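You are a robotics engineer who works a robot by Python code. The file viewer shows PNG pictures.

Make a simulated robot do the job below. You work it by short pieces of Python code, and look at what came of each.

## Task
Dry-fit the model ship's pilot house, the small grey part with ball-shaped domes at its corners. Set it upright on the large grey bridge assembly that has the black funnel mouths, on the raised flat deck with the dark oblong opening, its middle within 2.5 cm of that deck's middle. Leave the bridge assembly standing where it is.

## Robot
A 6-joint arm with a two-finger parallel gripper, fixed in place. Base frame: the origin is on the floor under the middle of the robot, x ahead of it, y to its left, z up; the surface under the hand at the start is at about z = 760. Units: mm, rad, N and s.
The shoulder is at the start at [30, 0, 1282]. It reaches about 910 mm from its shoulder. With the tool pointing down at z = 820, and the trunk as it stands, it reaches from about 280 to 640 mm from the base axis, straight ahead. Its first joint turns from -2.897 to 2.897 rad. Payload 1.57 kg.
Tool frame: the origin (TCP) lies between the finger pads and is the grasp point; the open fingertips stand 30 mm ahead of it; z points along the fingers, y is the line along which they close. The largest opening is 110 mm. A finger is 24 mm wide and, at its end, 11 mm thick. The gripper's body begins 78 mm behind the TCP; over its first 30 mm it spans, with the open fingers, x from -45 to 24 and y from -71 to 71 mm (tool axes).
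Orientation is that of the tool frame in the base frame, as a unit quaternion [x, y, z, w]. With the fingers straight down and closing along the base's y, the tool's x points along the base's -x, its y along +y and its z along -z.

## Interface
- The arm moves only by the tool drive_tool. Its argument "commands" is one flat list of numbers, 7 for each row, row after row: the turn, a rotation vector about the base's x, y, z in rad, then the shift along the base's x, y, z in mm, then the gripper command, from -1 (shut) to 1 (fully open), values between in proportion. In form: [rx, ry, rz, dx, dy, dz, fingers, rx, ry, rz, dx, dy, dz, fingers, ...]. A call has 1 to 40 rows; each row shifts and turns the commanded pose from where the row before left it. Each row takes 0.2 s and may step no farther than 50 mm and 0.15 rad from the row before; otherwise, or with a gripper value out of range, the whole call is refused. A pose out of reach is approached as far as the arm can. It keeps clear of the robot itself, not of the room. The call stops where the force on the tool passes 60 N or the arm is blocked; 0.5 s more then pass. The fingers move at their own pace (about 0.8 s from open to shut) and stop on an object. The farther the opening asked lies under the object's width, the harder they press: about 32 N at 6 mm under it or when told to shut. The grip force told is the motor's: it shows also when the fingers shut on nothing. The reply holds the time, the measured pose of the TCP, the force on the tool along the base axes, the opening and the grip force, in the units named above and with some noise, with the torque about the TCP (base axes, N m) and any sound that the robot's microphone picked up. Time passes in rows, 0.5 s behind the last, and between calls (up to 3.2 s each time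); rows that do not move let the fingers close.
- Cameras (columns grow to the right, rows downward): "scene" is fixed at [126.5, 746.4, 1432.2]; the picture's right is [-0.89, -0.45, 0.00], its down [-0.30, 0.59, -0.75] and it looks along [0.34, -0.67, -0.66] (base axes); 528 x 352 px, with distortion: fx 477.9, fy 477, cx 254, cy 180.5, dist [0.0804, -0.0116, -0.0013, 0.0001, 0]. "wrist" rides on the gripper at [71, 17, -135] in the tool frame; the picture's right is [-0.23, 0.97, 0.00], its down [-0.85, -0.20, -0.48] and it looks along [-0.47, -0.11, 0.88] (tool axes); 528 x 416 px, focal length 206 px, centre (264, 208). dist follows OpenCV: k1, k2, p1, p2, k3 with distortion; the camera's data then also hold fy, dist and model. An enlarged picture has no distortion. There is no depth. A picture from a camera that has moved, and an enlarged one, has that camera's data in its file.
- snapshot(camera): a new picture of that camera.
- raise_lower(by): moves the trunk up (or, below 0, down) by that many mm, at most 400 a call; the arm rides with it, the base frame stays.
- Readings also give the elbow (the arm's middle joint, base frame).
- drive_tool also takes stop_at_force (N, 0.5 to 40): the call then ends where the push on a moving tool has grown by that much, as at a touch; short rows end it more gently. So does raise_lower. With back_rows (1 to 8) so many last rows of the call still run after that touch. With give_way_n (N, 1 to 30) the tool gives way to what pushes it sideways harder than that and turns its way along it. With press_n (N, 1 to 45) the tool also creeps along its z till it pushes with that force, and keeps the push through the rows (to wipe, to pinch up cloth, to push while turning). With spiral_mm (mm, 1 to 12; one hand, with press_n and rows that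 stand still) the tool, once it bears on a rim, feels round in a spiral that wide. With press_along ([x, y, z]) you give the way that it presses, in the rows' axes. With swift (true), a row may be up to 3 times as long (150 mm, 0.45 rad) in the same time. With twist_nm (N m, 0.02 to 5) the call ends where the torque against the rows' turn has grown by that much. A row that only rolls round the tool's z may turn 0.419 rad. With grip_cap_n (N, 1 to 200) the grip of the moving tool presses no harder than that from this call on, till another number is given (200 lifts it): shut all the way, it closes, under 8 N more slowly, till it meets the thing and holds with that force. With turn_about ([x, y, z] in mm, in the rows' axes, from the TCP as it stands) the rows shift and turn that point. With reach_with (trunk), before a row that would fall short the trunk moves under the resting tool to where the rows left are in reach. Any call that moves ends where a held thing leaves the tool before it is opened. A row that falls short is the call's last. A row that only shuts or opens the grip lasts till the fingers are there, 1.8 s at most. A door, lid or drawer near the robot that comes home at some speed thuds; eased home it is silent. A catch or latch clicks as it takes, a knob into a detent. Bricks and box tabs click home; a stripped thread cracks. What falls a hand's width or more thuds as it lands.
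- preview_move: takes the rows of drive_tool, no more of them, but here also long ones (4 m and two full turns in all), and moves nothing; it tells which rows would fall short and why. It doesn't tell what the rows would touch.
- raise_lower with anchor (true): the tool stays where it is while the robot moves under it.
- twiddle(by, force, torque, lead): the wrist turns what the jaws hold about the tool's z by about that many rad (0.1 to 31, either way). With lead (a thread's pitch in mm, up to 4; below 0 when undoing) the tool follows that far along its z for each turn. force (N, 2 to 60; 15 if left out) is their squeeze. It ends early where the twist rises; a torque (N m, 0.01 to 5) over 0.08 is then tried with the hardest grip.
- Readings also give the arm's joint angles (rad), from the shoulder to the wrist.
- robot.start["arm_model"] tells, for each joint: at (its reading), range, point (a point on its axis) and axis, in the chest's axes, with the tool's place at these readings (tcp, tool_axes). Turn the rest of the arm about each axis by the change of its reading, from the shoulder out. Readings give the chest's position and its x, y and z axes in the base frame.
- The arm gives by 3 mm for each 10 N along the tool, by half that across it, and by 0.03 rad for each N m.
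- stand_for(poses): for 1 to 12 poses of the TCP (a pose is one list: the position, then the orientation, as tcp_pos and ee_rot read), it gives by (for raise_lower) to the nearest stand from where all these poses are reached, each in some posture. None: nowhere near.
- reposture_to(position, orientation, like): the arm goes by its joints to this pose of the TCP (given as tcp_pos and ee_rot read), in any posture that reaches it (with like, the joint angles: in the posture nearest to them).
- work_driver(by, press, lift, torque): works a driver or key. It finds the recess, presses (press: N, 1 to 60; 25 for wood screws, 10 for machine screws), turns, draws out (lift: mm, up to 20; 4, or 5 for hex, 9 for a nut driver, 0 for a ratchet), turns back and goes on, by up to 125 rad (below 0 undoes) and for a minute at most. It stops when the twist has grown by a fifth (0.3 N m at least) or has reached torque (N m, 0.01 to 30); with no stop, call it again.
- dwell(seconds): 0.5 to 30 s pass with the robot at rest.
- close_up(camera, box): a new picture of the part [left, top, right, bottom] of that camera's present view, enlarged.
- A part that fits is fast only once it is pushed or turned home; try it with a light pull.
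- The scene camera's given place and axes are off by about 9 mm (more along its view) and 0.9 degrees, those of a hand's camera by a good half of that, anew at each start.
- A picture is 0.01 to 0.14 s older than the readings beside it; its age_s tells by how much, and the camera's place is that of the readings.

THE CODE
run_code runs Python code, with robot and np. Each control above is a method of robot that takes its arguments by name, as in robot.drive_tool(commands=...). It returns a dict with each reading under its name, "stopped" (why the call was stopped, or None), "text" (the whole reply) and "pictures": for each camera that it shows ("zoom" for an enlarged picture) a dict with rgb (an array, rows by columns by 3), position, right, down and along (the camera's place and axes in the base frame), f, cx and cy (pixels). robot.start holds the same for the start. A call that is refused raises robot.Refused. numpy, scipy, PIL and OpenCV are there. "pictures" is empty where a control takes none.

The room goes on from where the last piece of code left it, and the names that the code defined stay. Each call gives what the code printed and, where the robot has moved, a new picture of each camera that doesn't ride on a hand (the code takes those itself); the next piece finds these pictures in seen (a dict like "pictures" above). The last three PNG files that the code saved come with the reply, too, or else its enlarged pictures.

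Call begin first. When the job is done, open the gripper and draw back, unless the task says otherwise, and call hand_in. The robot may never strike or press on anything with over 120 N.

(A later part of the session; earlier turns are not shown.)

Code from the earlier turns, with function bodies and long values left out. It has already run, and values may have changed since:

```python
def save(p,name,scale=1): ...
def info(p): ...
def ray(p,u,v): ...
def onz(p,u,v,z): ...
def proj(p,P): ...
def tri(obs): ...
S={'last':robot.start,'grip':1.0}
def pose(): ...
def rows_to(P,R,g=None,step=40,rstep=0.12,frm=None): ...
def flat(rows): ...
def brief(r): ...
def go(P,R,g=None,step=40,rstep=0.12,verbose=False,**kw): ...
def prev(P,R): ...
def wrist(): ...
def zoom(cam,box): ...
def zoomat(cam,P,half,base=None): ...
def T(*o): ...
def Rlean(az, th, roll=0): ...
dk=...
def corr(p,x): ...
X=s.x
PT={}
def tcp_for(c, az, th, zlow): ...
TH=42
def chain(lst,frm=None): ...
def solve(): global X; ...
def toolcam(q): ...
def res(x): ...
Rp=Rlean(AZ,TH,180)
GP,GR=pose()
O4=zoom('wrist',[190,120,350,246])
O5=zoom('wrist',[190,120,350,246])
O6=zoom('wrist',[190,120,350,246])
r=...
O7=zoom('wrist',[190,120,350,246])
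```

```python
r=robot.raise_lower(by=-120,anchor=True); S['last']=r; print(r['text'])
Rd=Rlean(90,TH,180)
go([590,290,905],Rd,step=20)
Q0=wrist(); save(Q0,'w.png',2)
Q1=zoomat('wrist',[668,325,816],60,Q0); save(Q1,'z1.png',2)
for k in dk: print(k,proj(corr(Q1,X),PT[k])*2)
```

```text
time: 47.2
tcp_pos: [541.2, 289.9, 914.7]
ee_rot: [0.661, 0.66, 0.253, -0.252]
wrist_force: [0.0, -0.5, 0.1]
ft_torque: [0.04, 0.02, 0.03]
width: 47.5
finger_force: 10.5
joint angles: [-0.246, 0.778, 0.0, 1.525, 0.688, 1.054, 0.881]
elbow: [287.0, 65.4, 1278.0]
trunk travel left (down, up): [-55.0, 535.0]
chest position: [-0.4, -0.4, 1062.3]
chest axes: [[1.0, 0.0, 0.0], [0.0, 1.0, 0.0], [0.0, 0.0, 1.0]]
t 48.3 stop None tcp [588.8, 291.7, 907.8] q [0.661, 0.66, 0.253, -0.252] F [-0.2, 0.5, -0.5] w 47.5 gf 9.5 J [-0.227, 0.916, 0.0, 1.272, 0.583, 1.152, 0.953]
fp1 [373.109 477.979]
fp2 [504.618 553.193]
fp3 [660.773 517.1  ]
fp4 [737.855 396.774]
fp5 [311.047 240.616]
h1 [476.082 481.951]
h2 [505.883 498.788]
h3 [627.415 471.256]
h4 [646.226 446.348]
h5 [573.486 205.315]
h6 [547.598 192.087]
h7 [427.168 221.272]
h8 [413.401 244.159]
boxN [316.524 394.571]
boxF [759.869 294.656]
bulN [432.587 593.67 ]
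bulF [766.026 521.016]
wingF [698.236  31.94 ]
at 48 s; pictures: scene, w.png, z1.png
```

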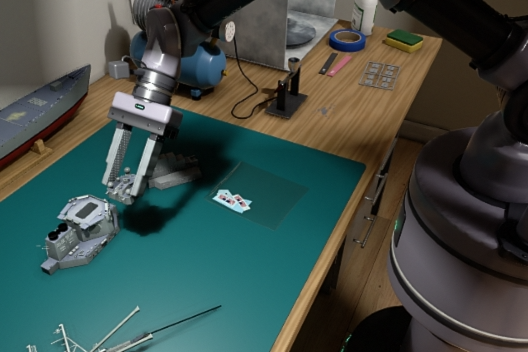

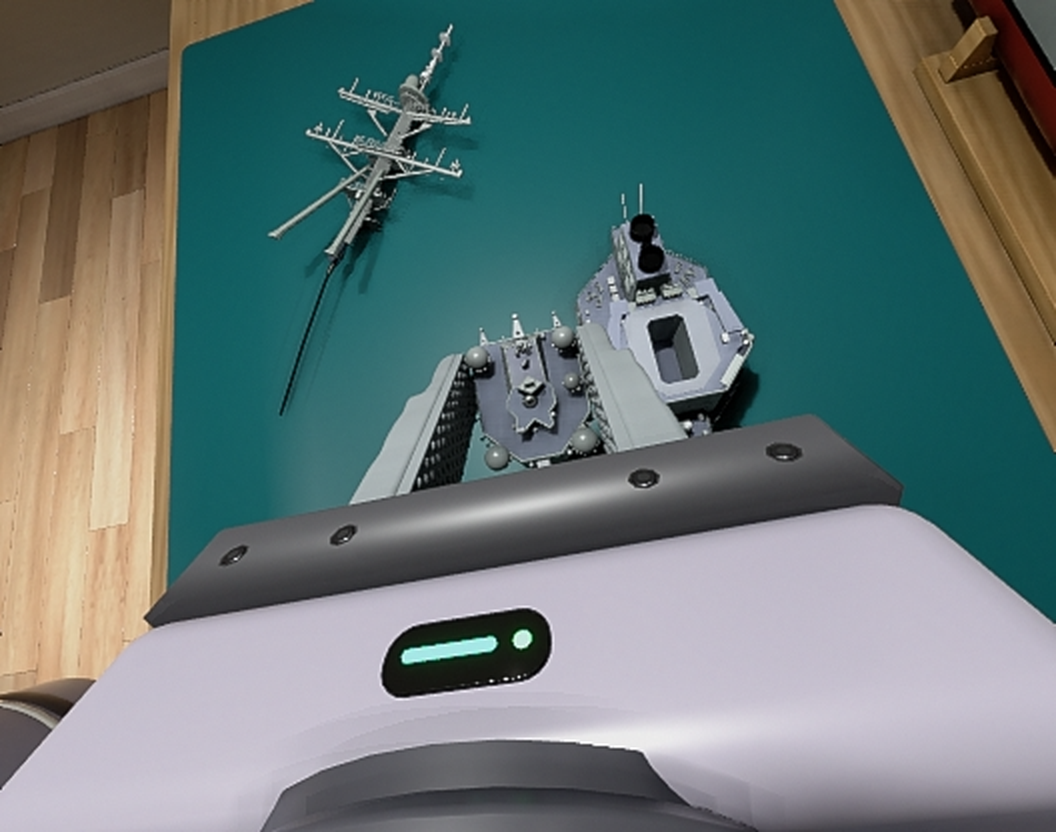

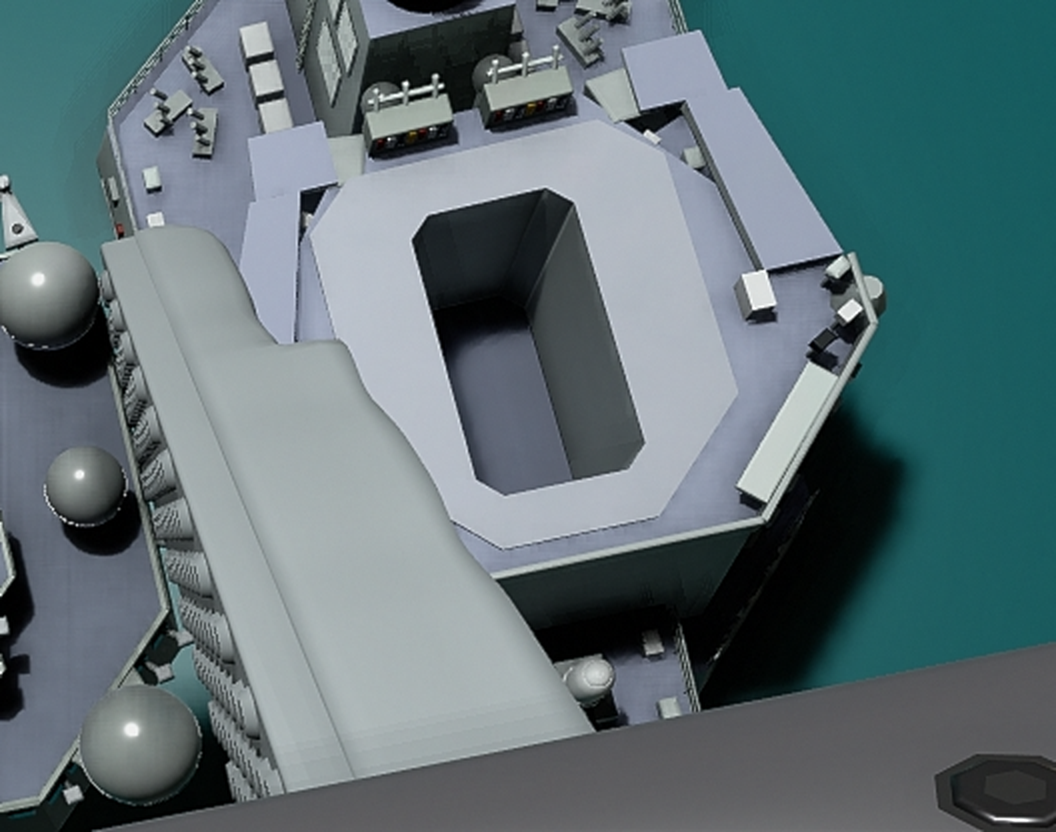

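```python
q=corr(Q1,X)
a1=onz(q,341/2,184/2,816);a2=onz(q,594/2,121/2,816);n1=onz(q,503/2,549/2,816);n2=onz(q,661/2,516/2,816)
print(a1,a2,n1,n2); DC=(a1+a2+n1+n2)/4; print('deck centre',DC)
o4=corr(O4,X)
hn=[onz(o4,u/2,v/2,777.5) for u,v in [(470,733),(602,706),(338,636),(698,565)]]
hb=[onz(o4,u/2,v/2,777.5) for u,v in [(335,350),(590,291)]]
print(hn,hb); HC=((hn[0]+hn[1])/2+(hb[0]+hb[1])/2)/2; print('house centre',HC, np.degrees(np.arctan2(*(hn[3]-hn[2])[[1,0]])))
HC[2]=762.4
off=GR.inv().apply(HC-GP); print(off)
Pd=DC-Rd.apply(off); print(Pd)
print(robot.preview_move(commands=flat(chain([(Pd+[0,0,45],Rd),(Pd+[0,0,20],Rd),(Pd+[0,0,-8],Rd)])))['text'])
```

```text
[650.616 355.044 816.   ] [685.168 355.45  816.   ] [658.607 299.799 816.   ] [678.813 299.712 816.   ]
deck centre [668.301 327.501 816.   ]
[array([343.09 , 321.564, 777.5  ]), array([326.691, 325.787, 777.5  ]), array([353.462, 302.567, 777.5  ]), array([308.081, 315.106, 777.5  ])] [array([338.044, 266.192, 777.5  ]), array([303.893, 275.322, 777.5  ])]
house centre [327.93  297.216 777.5  ] 164.5542140921088
[-18.325  -1.374  31.514]
[669.676 320.032 851.681]
every row is in reach
at 48 s; pictures: scene
```

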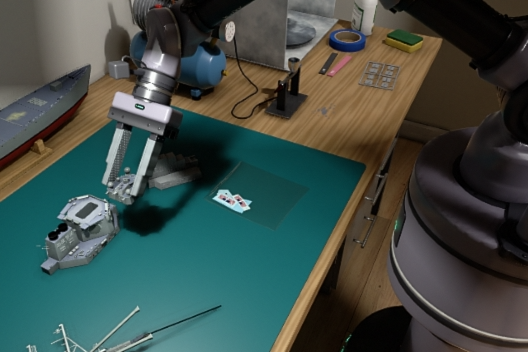

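```python
Pd=np.array([669.3,319.8,851.7])
go(Pd+[0,0,45],Rd,step=12)
go(Pd+[0,0,15],Rd,step=6)
r=robot.dwell(seconds=0.6); S['last']=r; brief(r)
U1=zoom('wrist',[190,120,350,246]); save(U1,'z1.png',2)
U2=zoom('scene',[40,150,150,260]); save(U2,'z2.png',2)
```

```text
t 50.3 stop None tcp [672.4, 319.4, 894.0] q [0.659, 0.66, 0.255, -0.256] F [0.3, -0.6, -0.7] w 47.5 gf 9.7 J [-0.237, 1.351, 0.0, 0.424, 0.321, 1.501, 1.171]
t 51.6 stop None tcp [666.7, 319.4, 866.5] q [0.66, 0.661, 0.254, -0.252] F [0.5, 0.1, -0.7] w 47.5 gf 8.8 J [-0.243, 1.34, 0.0, 0.525, 0.372, 1.41, 1.14]
t 52.2 stop None tcp [666.7, 319.6, 866.8] q [0.66, 0.661, 0.254, -0.252] F [0.8, 0.2, 0.4] w 47.5 gf 9.6 J [-0.243, 1.34, 0.0, 0.525, 0.37, 1.41, 1.14]
at 52 s; pictures: scene, z1.png, z2.png
```

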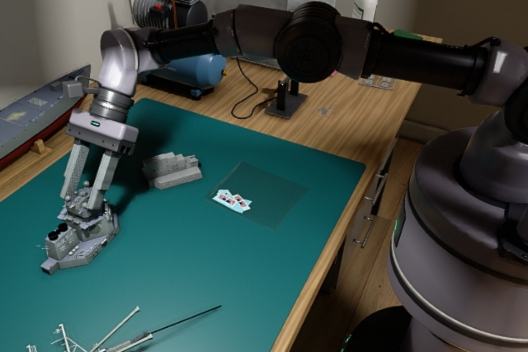

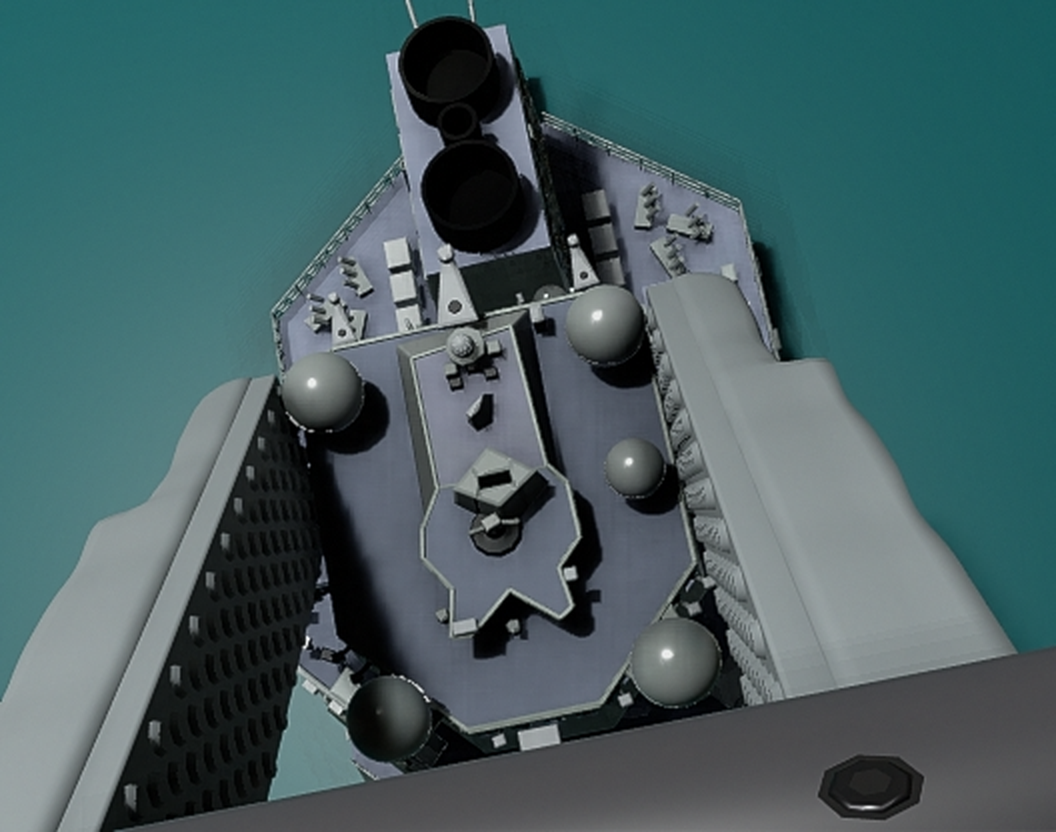

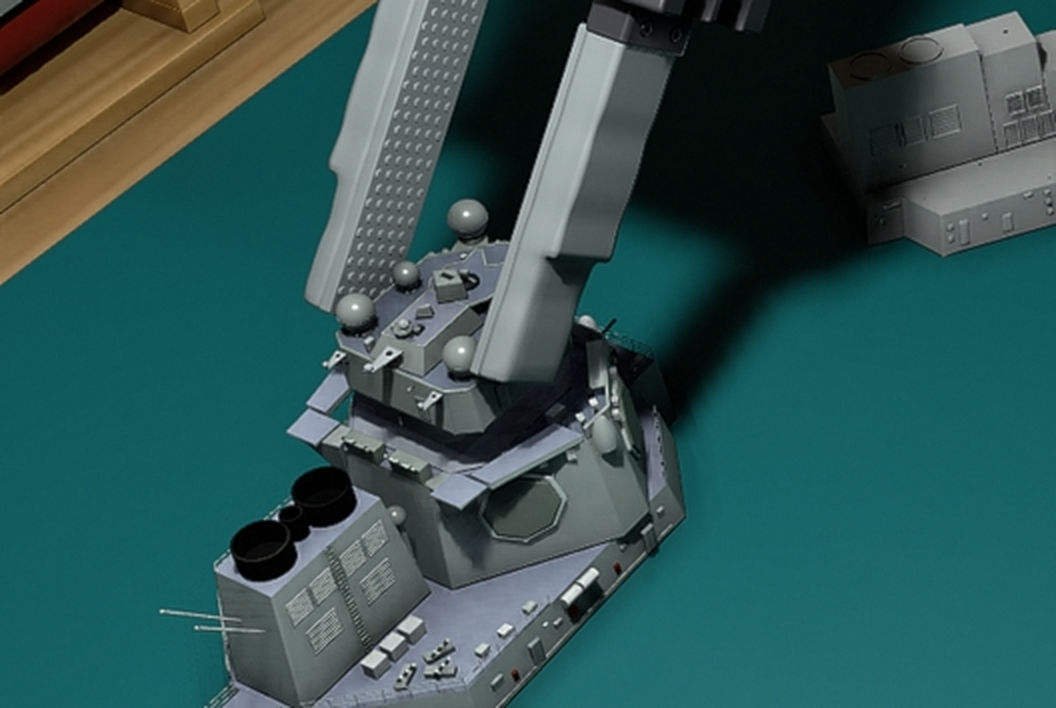

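```python
go(Pd+[0,0,9],Rd,step=3)
r=robot.dwell(seconds=0.6); S['last']=r; brief(r)
p,_=pose(); d=Pd-p; print(d)
rows=[[0,0,0,d[0]*0.8,d[1]*0.8,-1,-1]]+[[0,0,0,0,0,-1,-1]]*14
r=robot.drive_tool(commands=flat(rows),stop_at_force=2.5); S['last']=r; print(r['text'])
r=robot.dwell(seconds=0.8); S['last']=r; print(r['text'])
U1=zoom('wrist',[190,120,350,246]); save(U1,'z1.png',2)
U2=zoom('scene',[45,170,135,250]); save(U2,'z2.png',2)
```

```text
t 53.0 stop None tcp [670.8, 319.4, 859.6] q [0.662, 0.657, 0.255, -0.255] F [0.0, 0.6, 0.2] w 47.5 gf 9.6 J [-0.241, 1.384, 0.0, 0.457, 0.361, 1.433, 1.155]
t 53.6 stop None tcp [670.9, 319.3, 859.8] q [0.662, 0.657, 0.255, -0.255] F [0.3, 0.7, 0.1] w 47.5 gf 9.6 J [-0.241, 1.382, 0.0, 0.457, 0.361, 1.433, 1.155]
[-1.6  0.5 -8.1]
time: 56.3
tcp_pos: [669.3, 320.5, 851.8]
ee_rot: [0.662, 0.657, 0.255, -0.255]
wrist_force: [0.0, -0.3, 0.4]
ft_torque: [-0.03, 0.0, -0.01]
width: 47.5
finger_force: 10.3
joint angles: [-0.243, 1.388, 0.0, 0.475, 0.375, 1.412, 1.148]
elbow: [366.5, 80.3, 1089.0]
joints allow a turn about the tool's z of: [1.745, -4.014]
trunk travel left (down, up): [-55.0, 535.0]
chest position: [-0.4, -0.4, 1062.4]
chest axes: [[1.0, 0.0, 0.0], [0.0, 1.0, 0.0], [0.0, 0.0, 1.0]]
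stopped in row 11: the force on the tool changed by as much as was asked; the commanded pose now lies on the row's line, as far along as the tool got
time: 57.1
tcp_pos: [669.1, 320.7, 852.2]
ee_rot: [0.663, 0.658, 0.251, -0.253]
wrist_force: [-0.2, -0.2, 0.2]
mean force: [0.04, -0.33, 0.11]
ft_torque: [0.01, -0.03, -0.03]
width: 47.5
finger_force: 9.2
joint angles: [-0.244, 1.389, 0.0, 0.464, 0.36, 1.419, 1.159]
elbow: [364.5, 82.0, 1087.0]
trunk travel left (down, up): [-55.0, 535.0]
chest position: [-0.3, -0.4, 1062.4]
chest axes: [[1.0, 0.0, -0.0001], [0.0, 1.0, 0.0], [0.0001, 0.0, 1.0]]
at 57 s; pictures: scene, z1.png, z2.png
```

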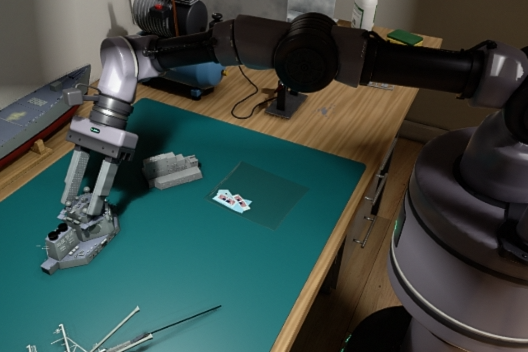

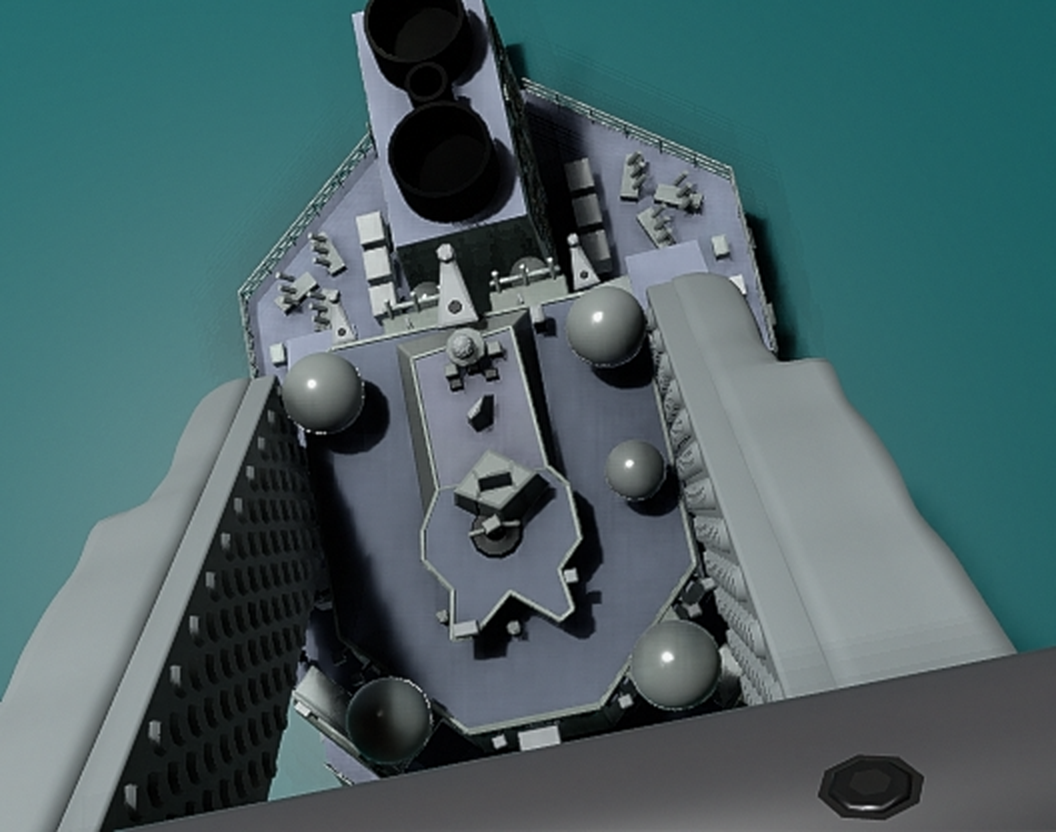

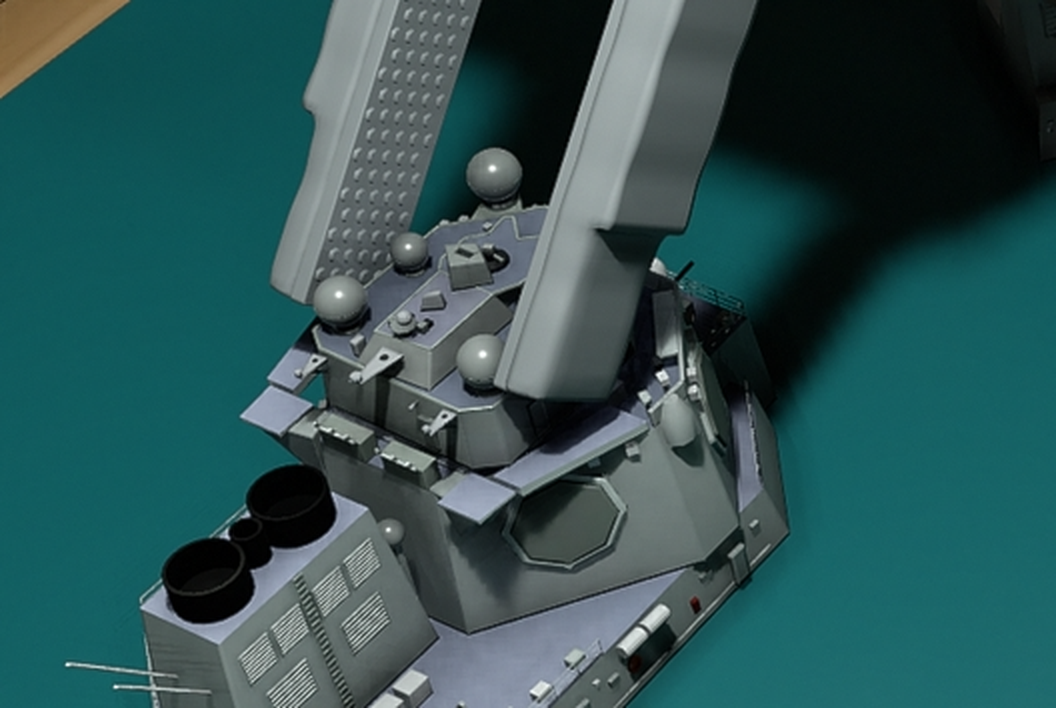

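```python
r=robot.drive_tool(commands=flat([[0,0,0,0,0,0,g] for g in (-0.1,-0.05,0.0,0.05,0.1,0.15,0.2,0.25,0.25,0.25)])); S['last']=r; S['grip']=0.25; print(r['text'])
U1=zoom('wrist',[190,120,350,246]); save(U1,'z1.png',2)
U2=zoom('scene',[45,170,135,250]); save(U2,'z2.png',2)
```

```text
time: 59.8
tcp_pos: [668.1, 322.1, 854.3]
ee_rot: [0.663, 0.658, 0.251, -0.253]
wrist_force: [0.1, -0.7, -0.3]
mean force: [-0.09, -0.12, 0.07]
ft_torque: [-0.01, -0.02, 0.0]
width: 71.5
finger_force: 0.1
joint angles: [-0.244, 1.389, 0.0, 0.463, 0.36, 1.421, 1.161]
elbow: [364.5, 82.0, 1087.0]
joints allow a turn about the tool's z of: [1.745, -4.014]
trunk travel left (down, up): [-55.0, 535.0]
chest position: [-0.4, -0.4, 1062.4]
chest axes: [[1.0, 0.0, 0.0], [0.0, 1.0, 0.0], [0.0, 0.0, 1.0]]
at 60 s; pictures: scene, z1.png, z2.png
```

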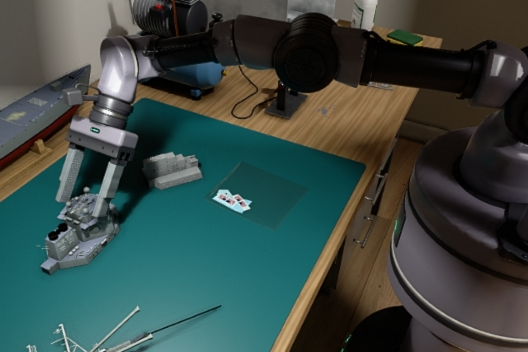

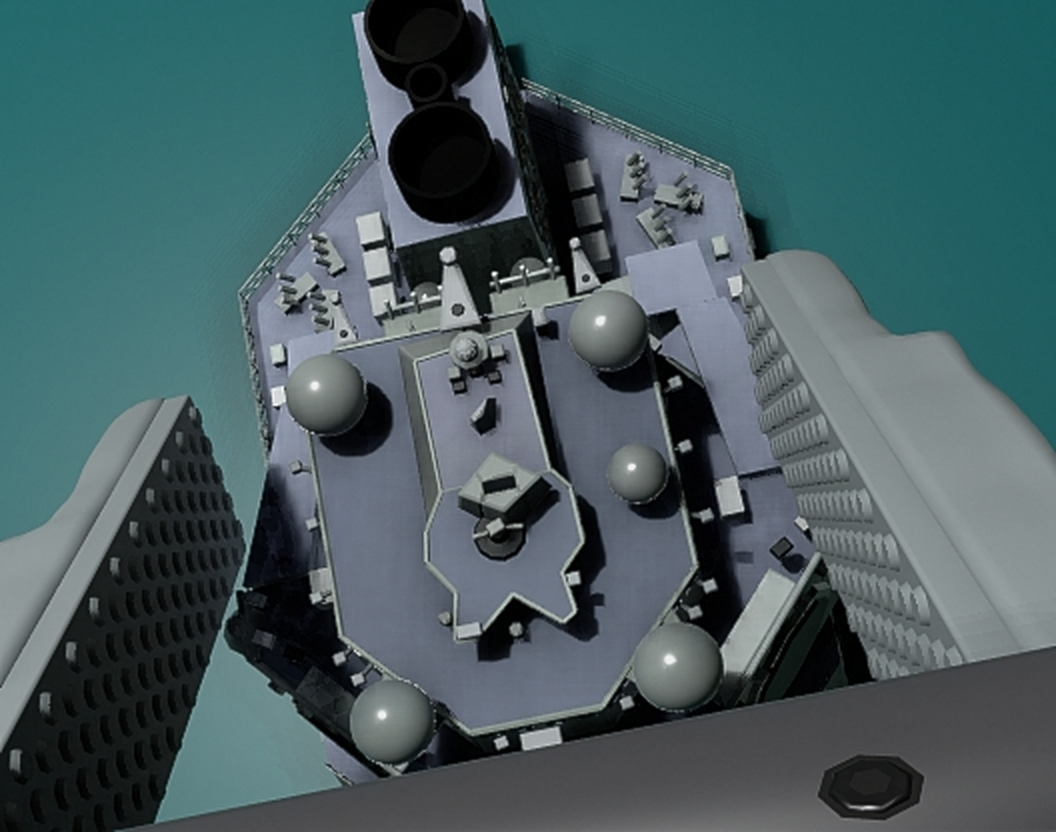

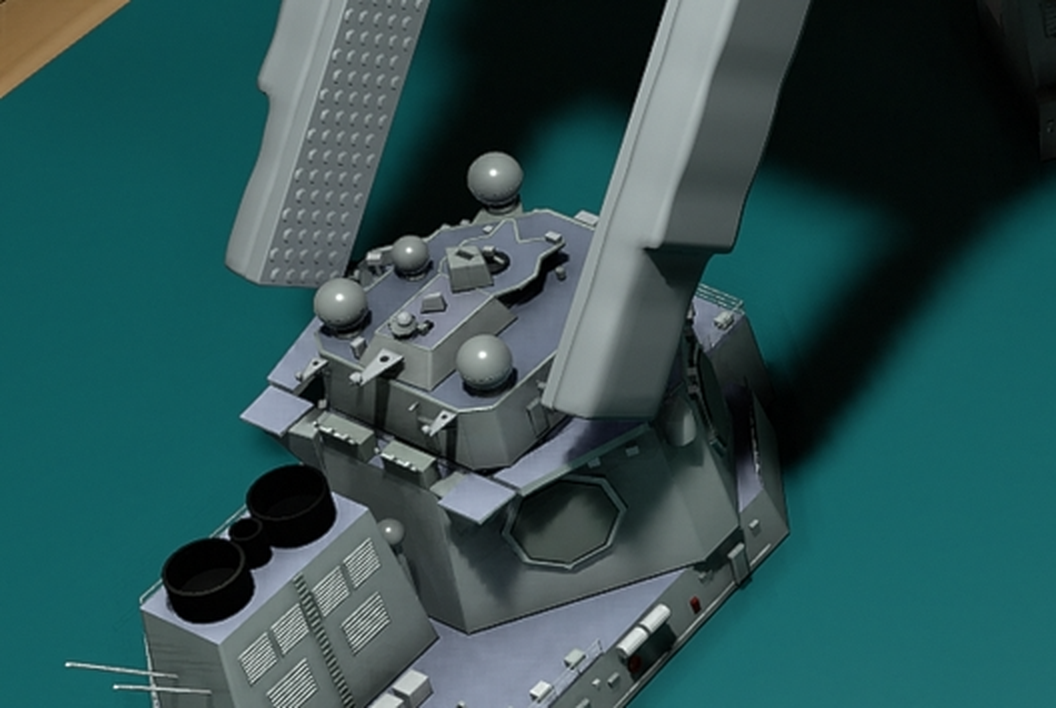

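```python
p,r_=pose()
go(p+[0,-10,45],r_,step=8)
V0=wrist(); V1=zoomat('wrist',[668,327,830],60,V0); save(V1,'z1.png',2)
go([590,275,930],Rd,g=1.0,step=20)
V2=wrist(); V3=zoomat('wrist',[668,327,830],60,V2); save(V3,'z2.png',2)
V4=zoom('scene',[20,170,150,290]); save(V4,'z3.png',2)
```

```text
t 62.1 stop None tcp [670.6, 311.4, 897.0] q [0.66, 0.66, 0.253, -0.254] F [0.6, -0.3, -0.9] w 70.3 gf 0.0 J [-0.227, 1.306, 0.0, 0.503, 0.333, 1.477, 1.152]
t 63.6 stop None tcp [589.1, 275.0, 929.7] q [0.661, 0.658, 0.254, -0.254] F [-0.4, 0.3, -0.2] w 109.7 gf 0.0 J [-0.197, 0.871, 0.0, 1.288, 0.55, 1.199, 0.946]
at 64 s; pictures: scene, z1.png, z2.png, z3.png
```

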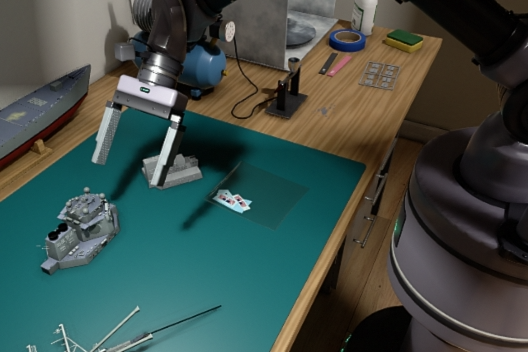

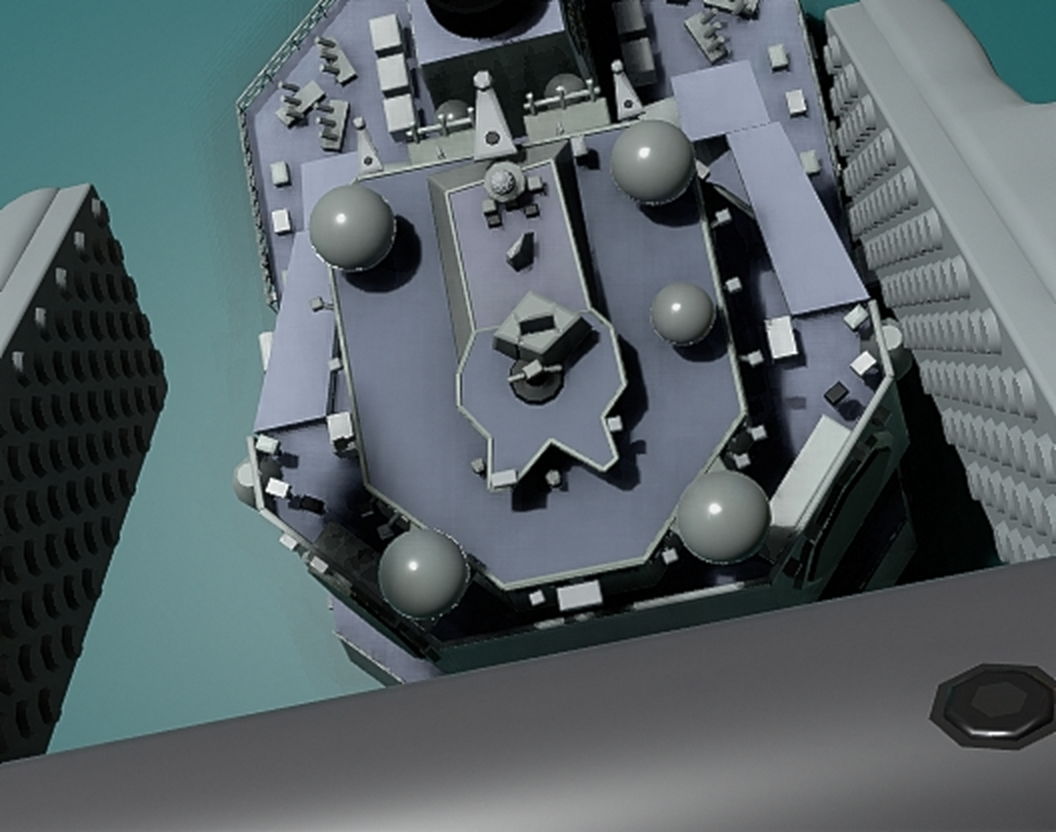

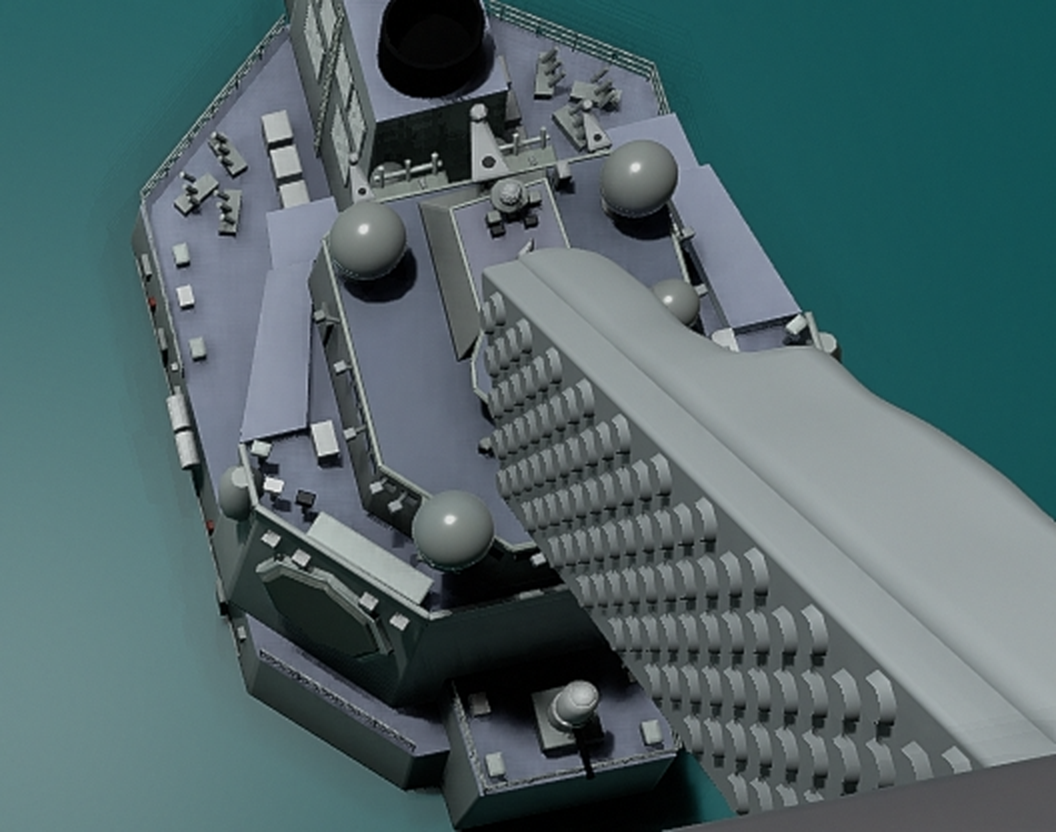

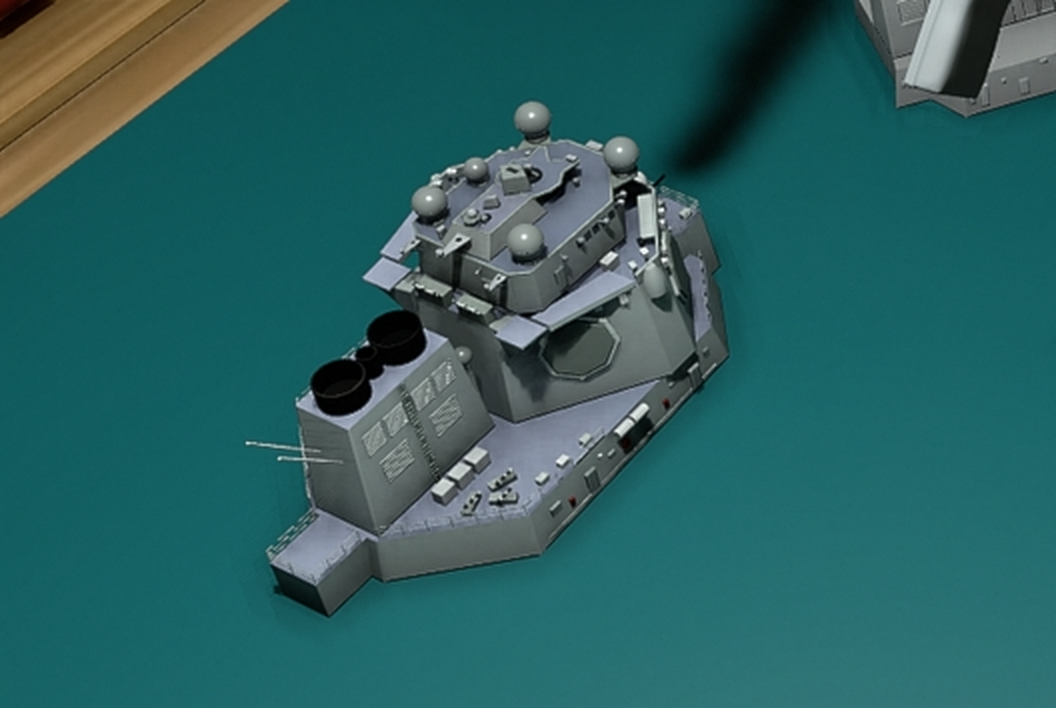

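```python
v1=corr(V1,X); v3=corr(V3,X)
for k,a,b in [('aftL',(352,227),(367,240)),('aftR',(653,162),(639,178)),('frontL',(424,574),(453,530)),('boxN',(341,427),(324,439))]:
    print(k,T((v1,*a),(v3,*b)))
print('boxN before',PT['boxN'])
c=np.mean([onz(v1,u/2,v/2,831.1) for u,v in [(503,588),(646,559),(360,180),(640,124)]],axis=0); print('house centre',c,'deck',DC,np.linalg.norm((c-DC)[:2]))
go([480,220,1000],Rlean(90,20,180),step=30)
r=robot.dwell(seconds=2); S['last']=r; print(r['text'])
V5=zoom('scene',[20,170,150,290]); save(V5,'z3.png',2)
```

```text
aftL (array([650.53 , 347.003, 835.535]), [0.3, 0.3])
aftR (array([688.291, 346.574, 835.002]), [0.3, 0.3])
frontL (array([651.721, 302.894, 834.829]), [0.4, 0.4])
boxN (array([640.814, 327.631, 814.561]), [0.1, 0.1])
boxN before [639.897 324.999 819.174]
house centre [669.436 326.558 831.1  ] deck [668.301 327.501 816.   ] 1.4753431267062516
t 65.1 stop None tcp [479.6, 219.9, 1000.4] q [0.696, 0.696, 0.123, -0.124] F [0.4, 0.0, 0.0] w 109.7 gf 0.1 J [-0.293, 0.438, 0.0, 1.663, 0.098, 1.145, 1.332]
time: 67.1
tcp_pos: [480.9, 218.5, 999.6]
ee_rot: [0.697, 0.696, 0.121, -0.125]
wrist_force: [0.6, 0.4, -0.5]
mean force: [-0.13, -0.05, -0.07]
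ft_torque: [0.0, -0.04, -0.03]
width: 109.7
finger_force: 0.1
joint angles: [-0.293, 0.44, 0.0, 1.662, 0.094, 1.15, 1.33]
elbow: [201.5, 51.9, 1357.9]
trunk travel left (down, up): [-55.0, 535.0]
chest position: [-0.4, -0.4, 1062.4]
chest axes: [[1.0, 0.0, 0.0], [0.0, 1.0, 0.0], [0.0, 0.0, 1.0]]
at 67 s; pictures: scene, z3.png
```

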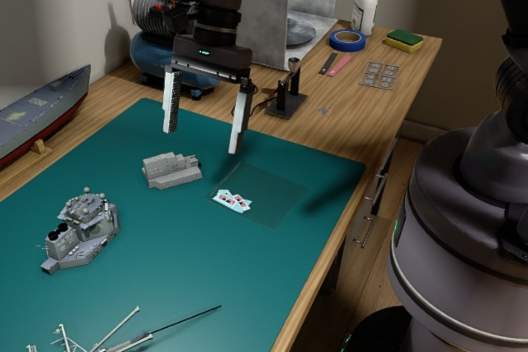

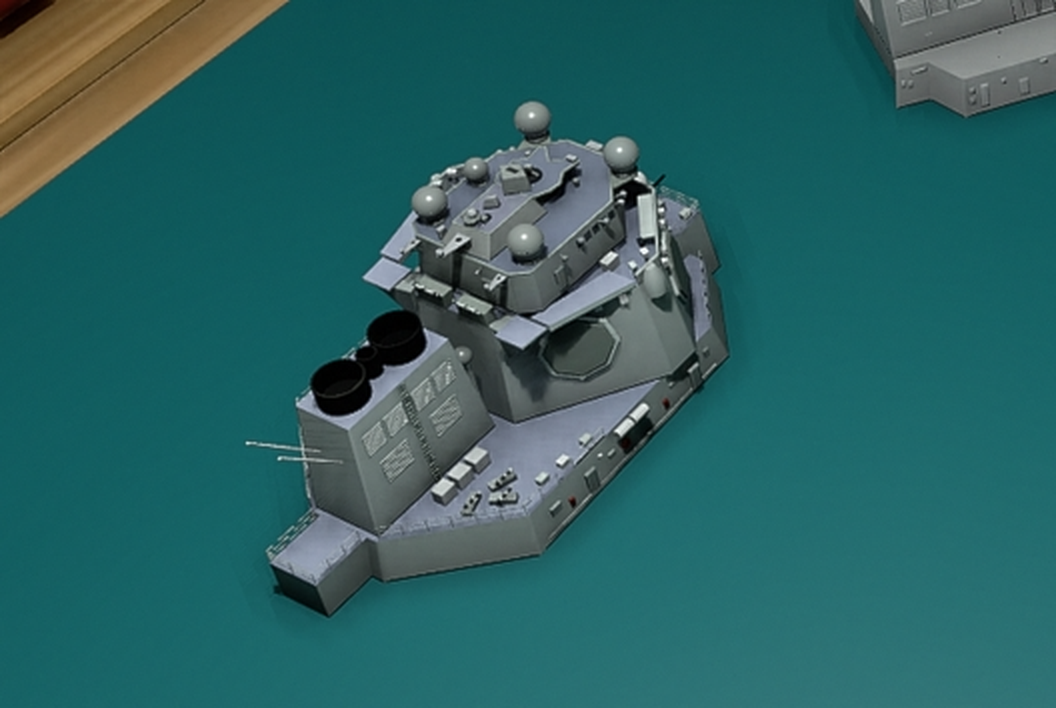

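Request:
hand_in()

```text
Handed in.
```

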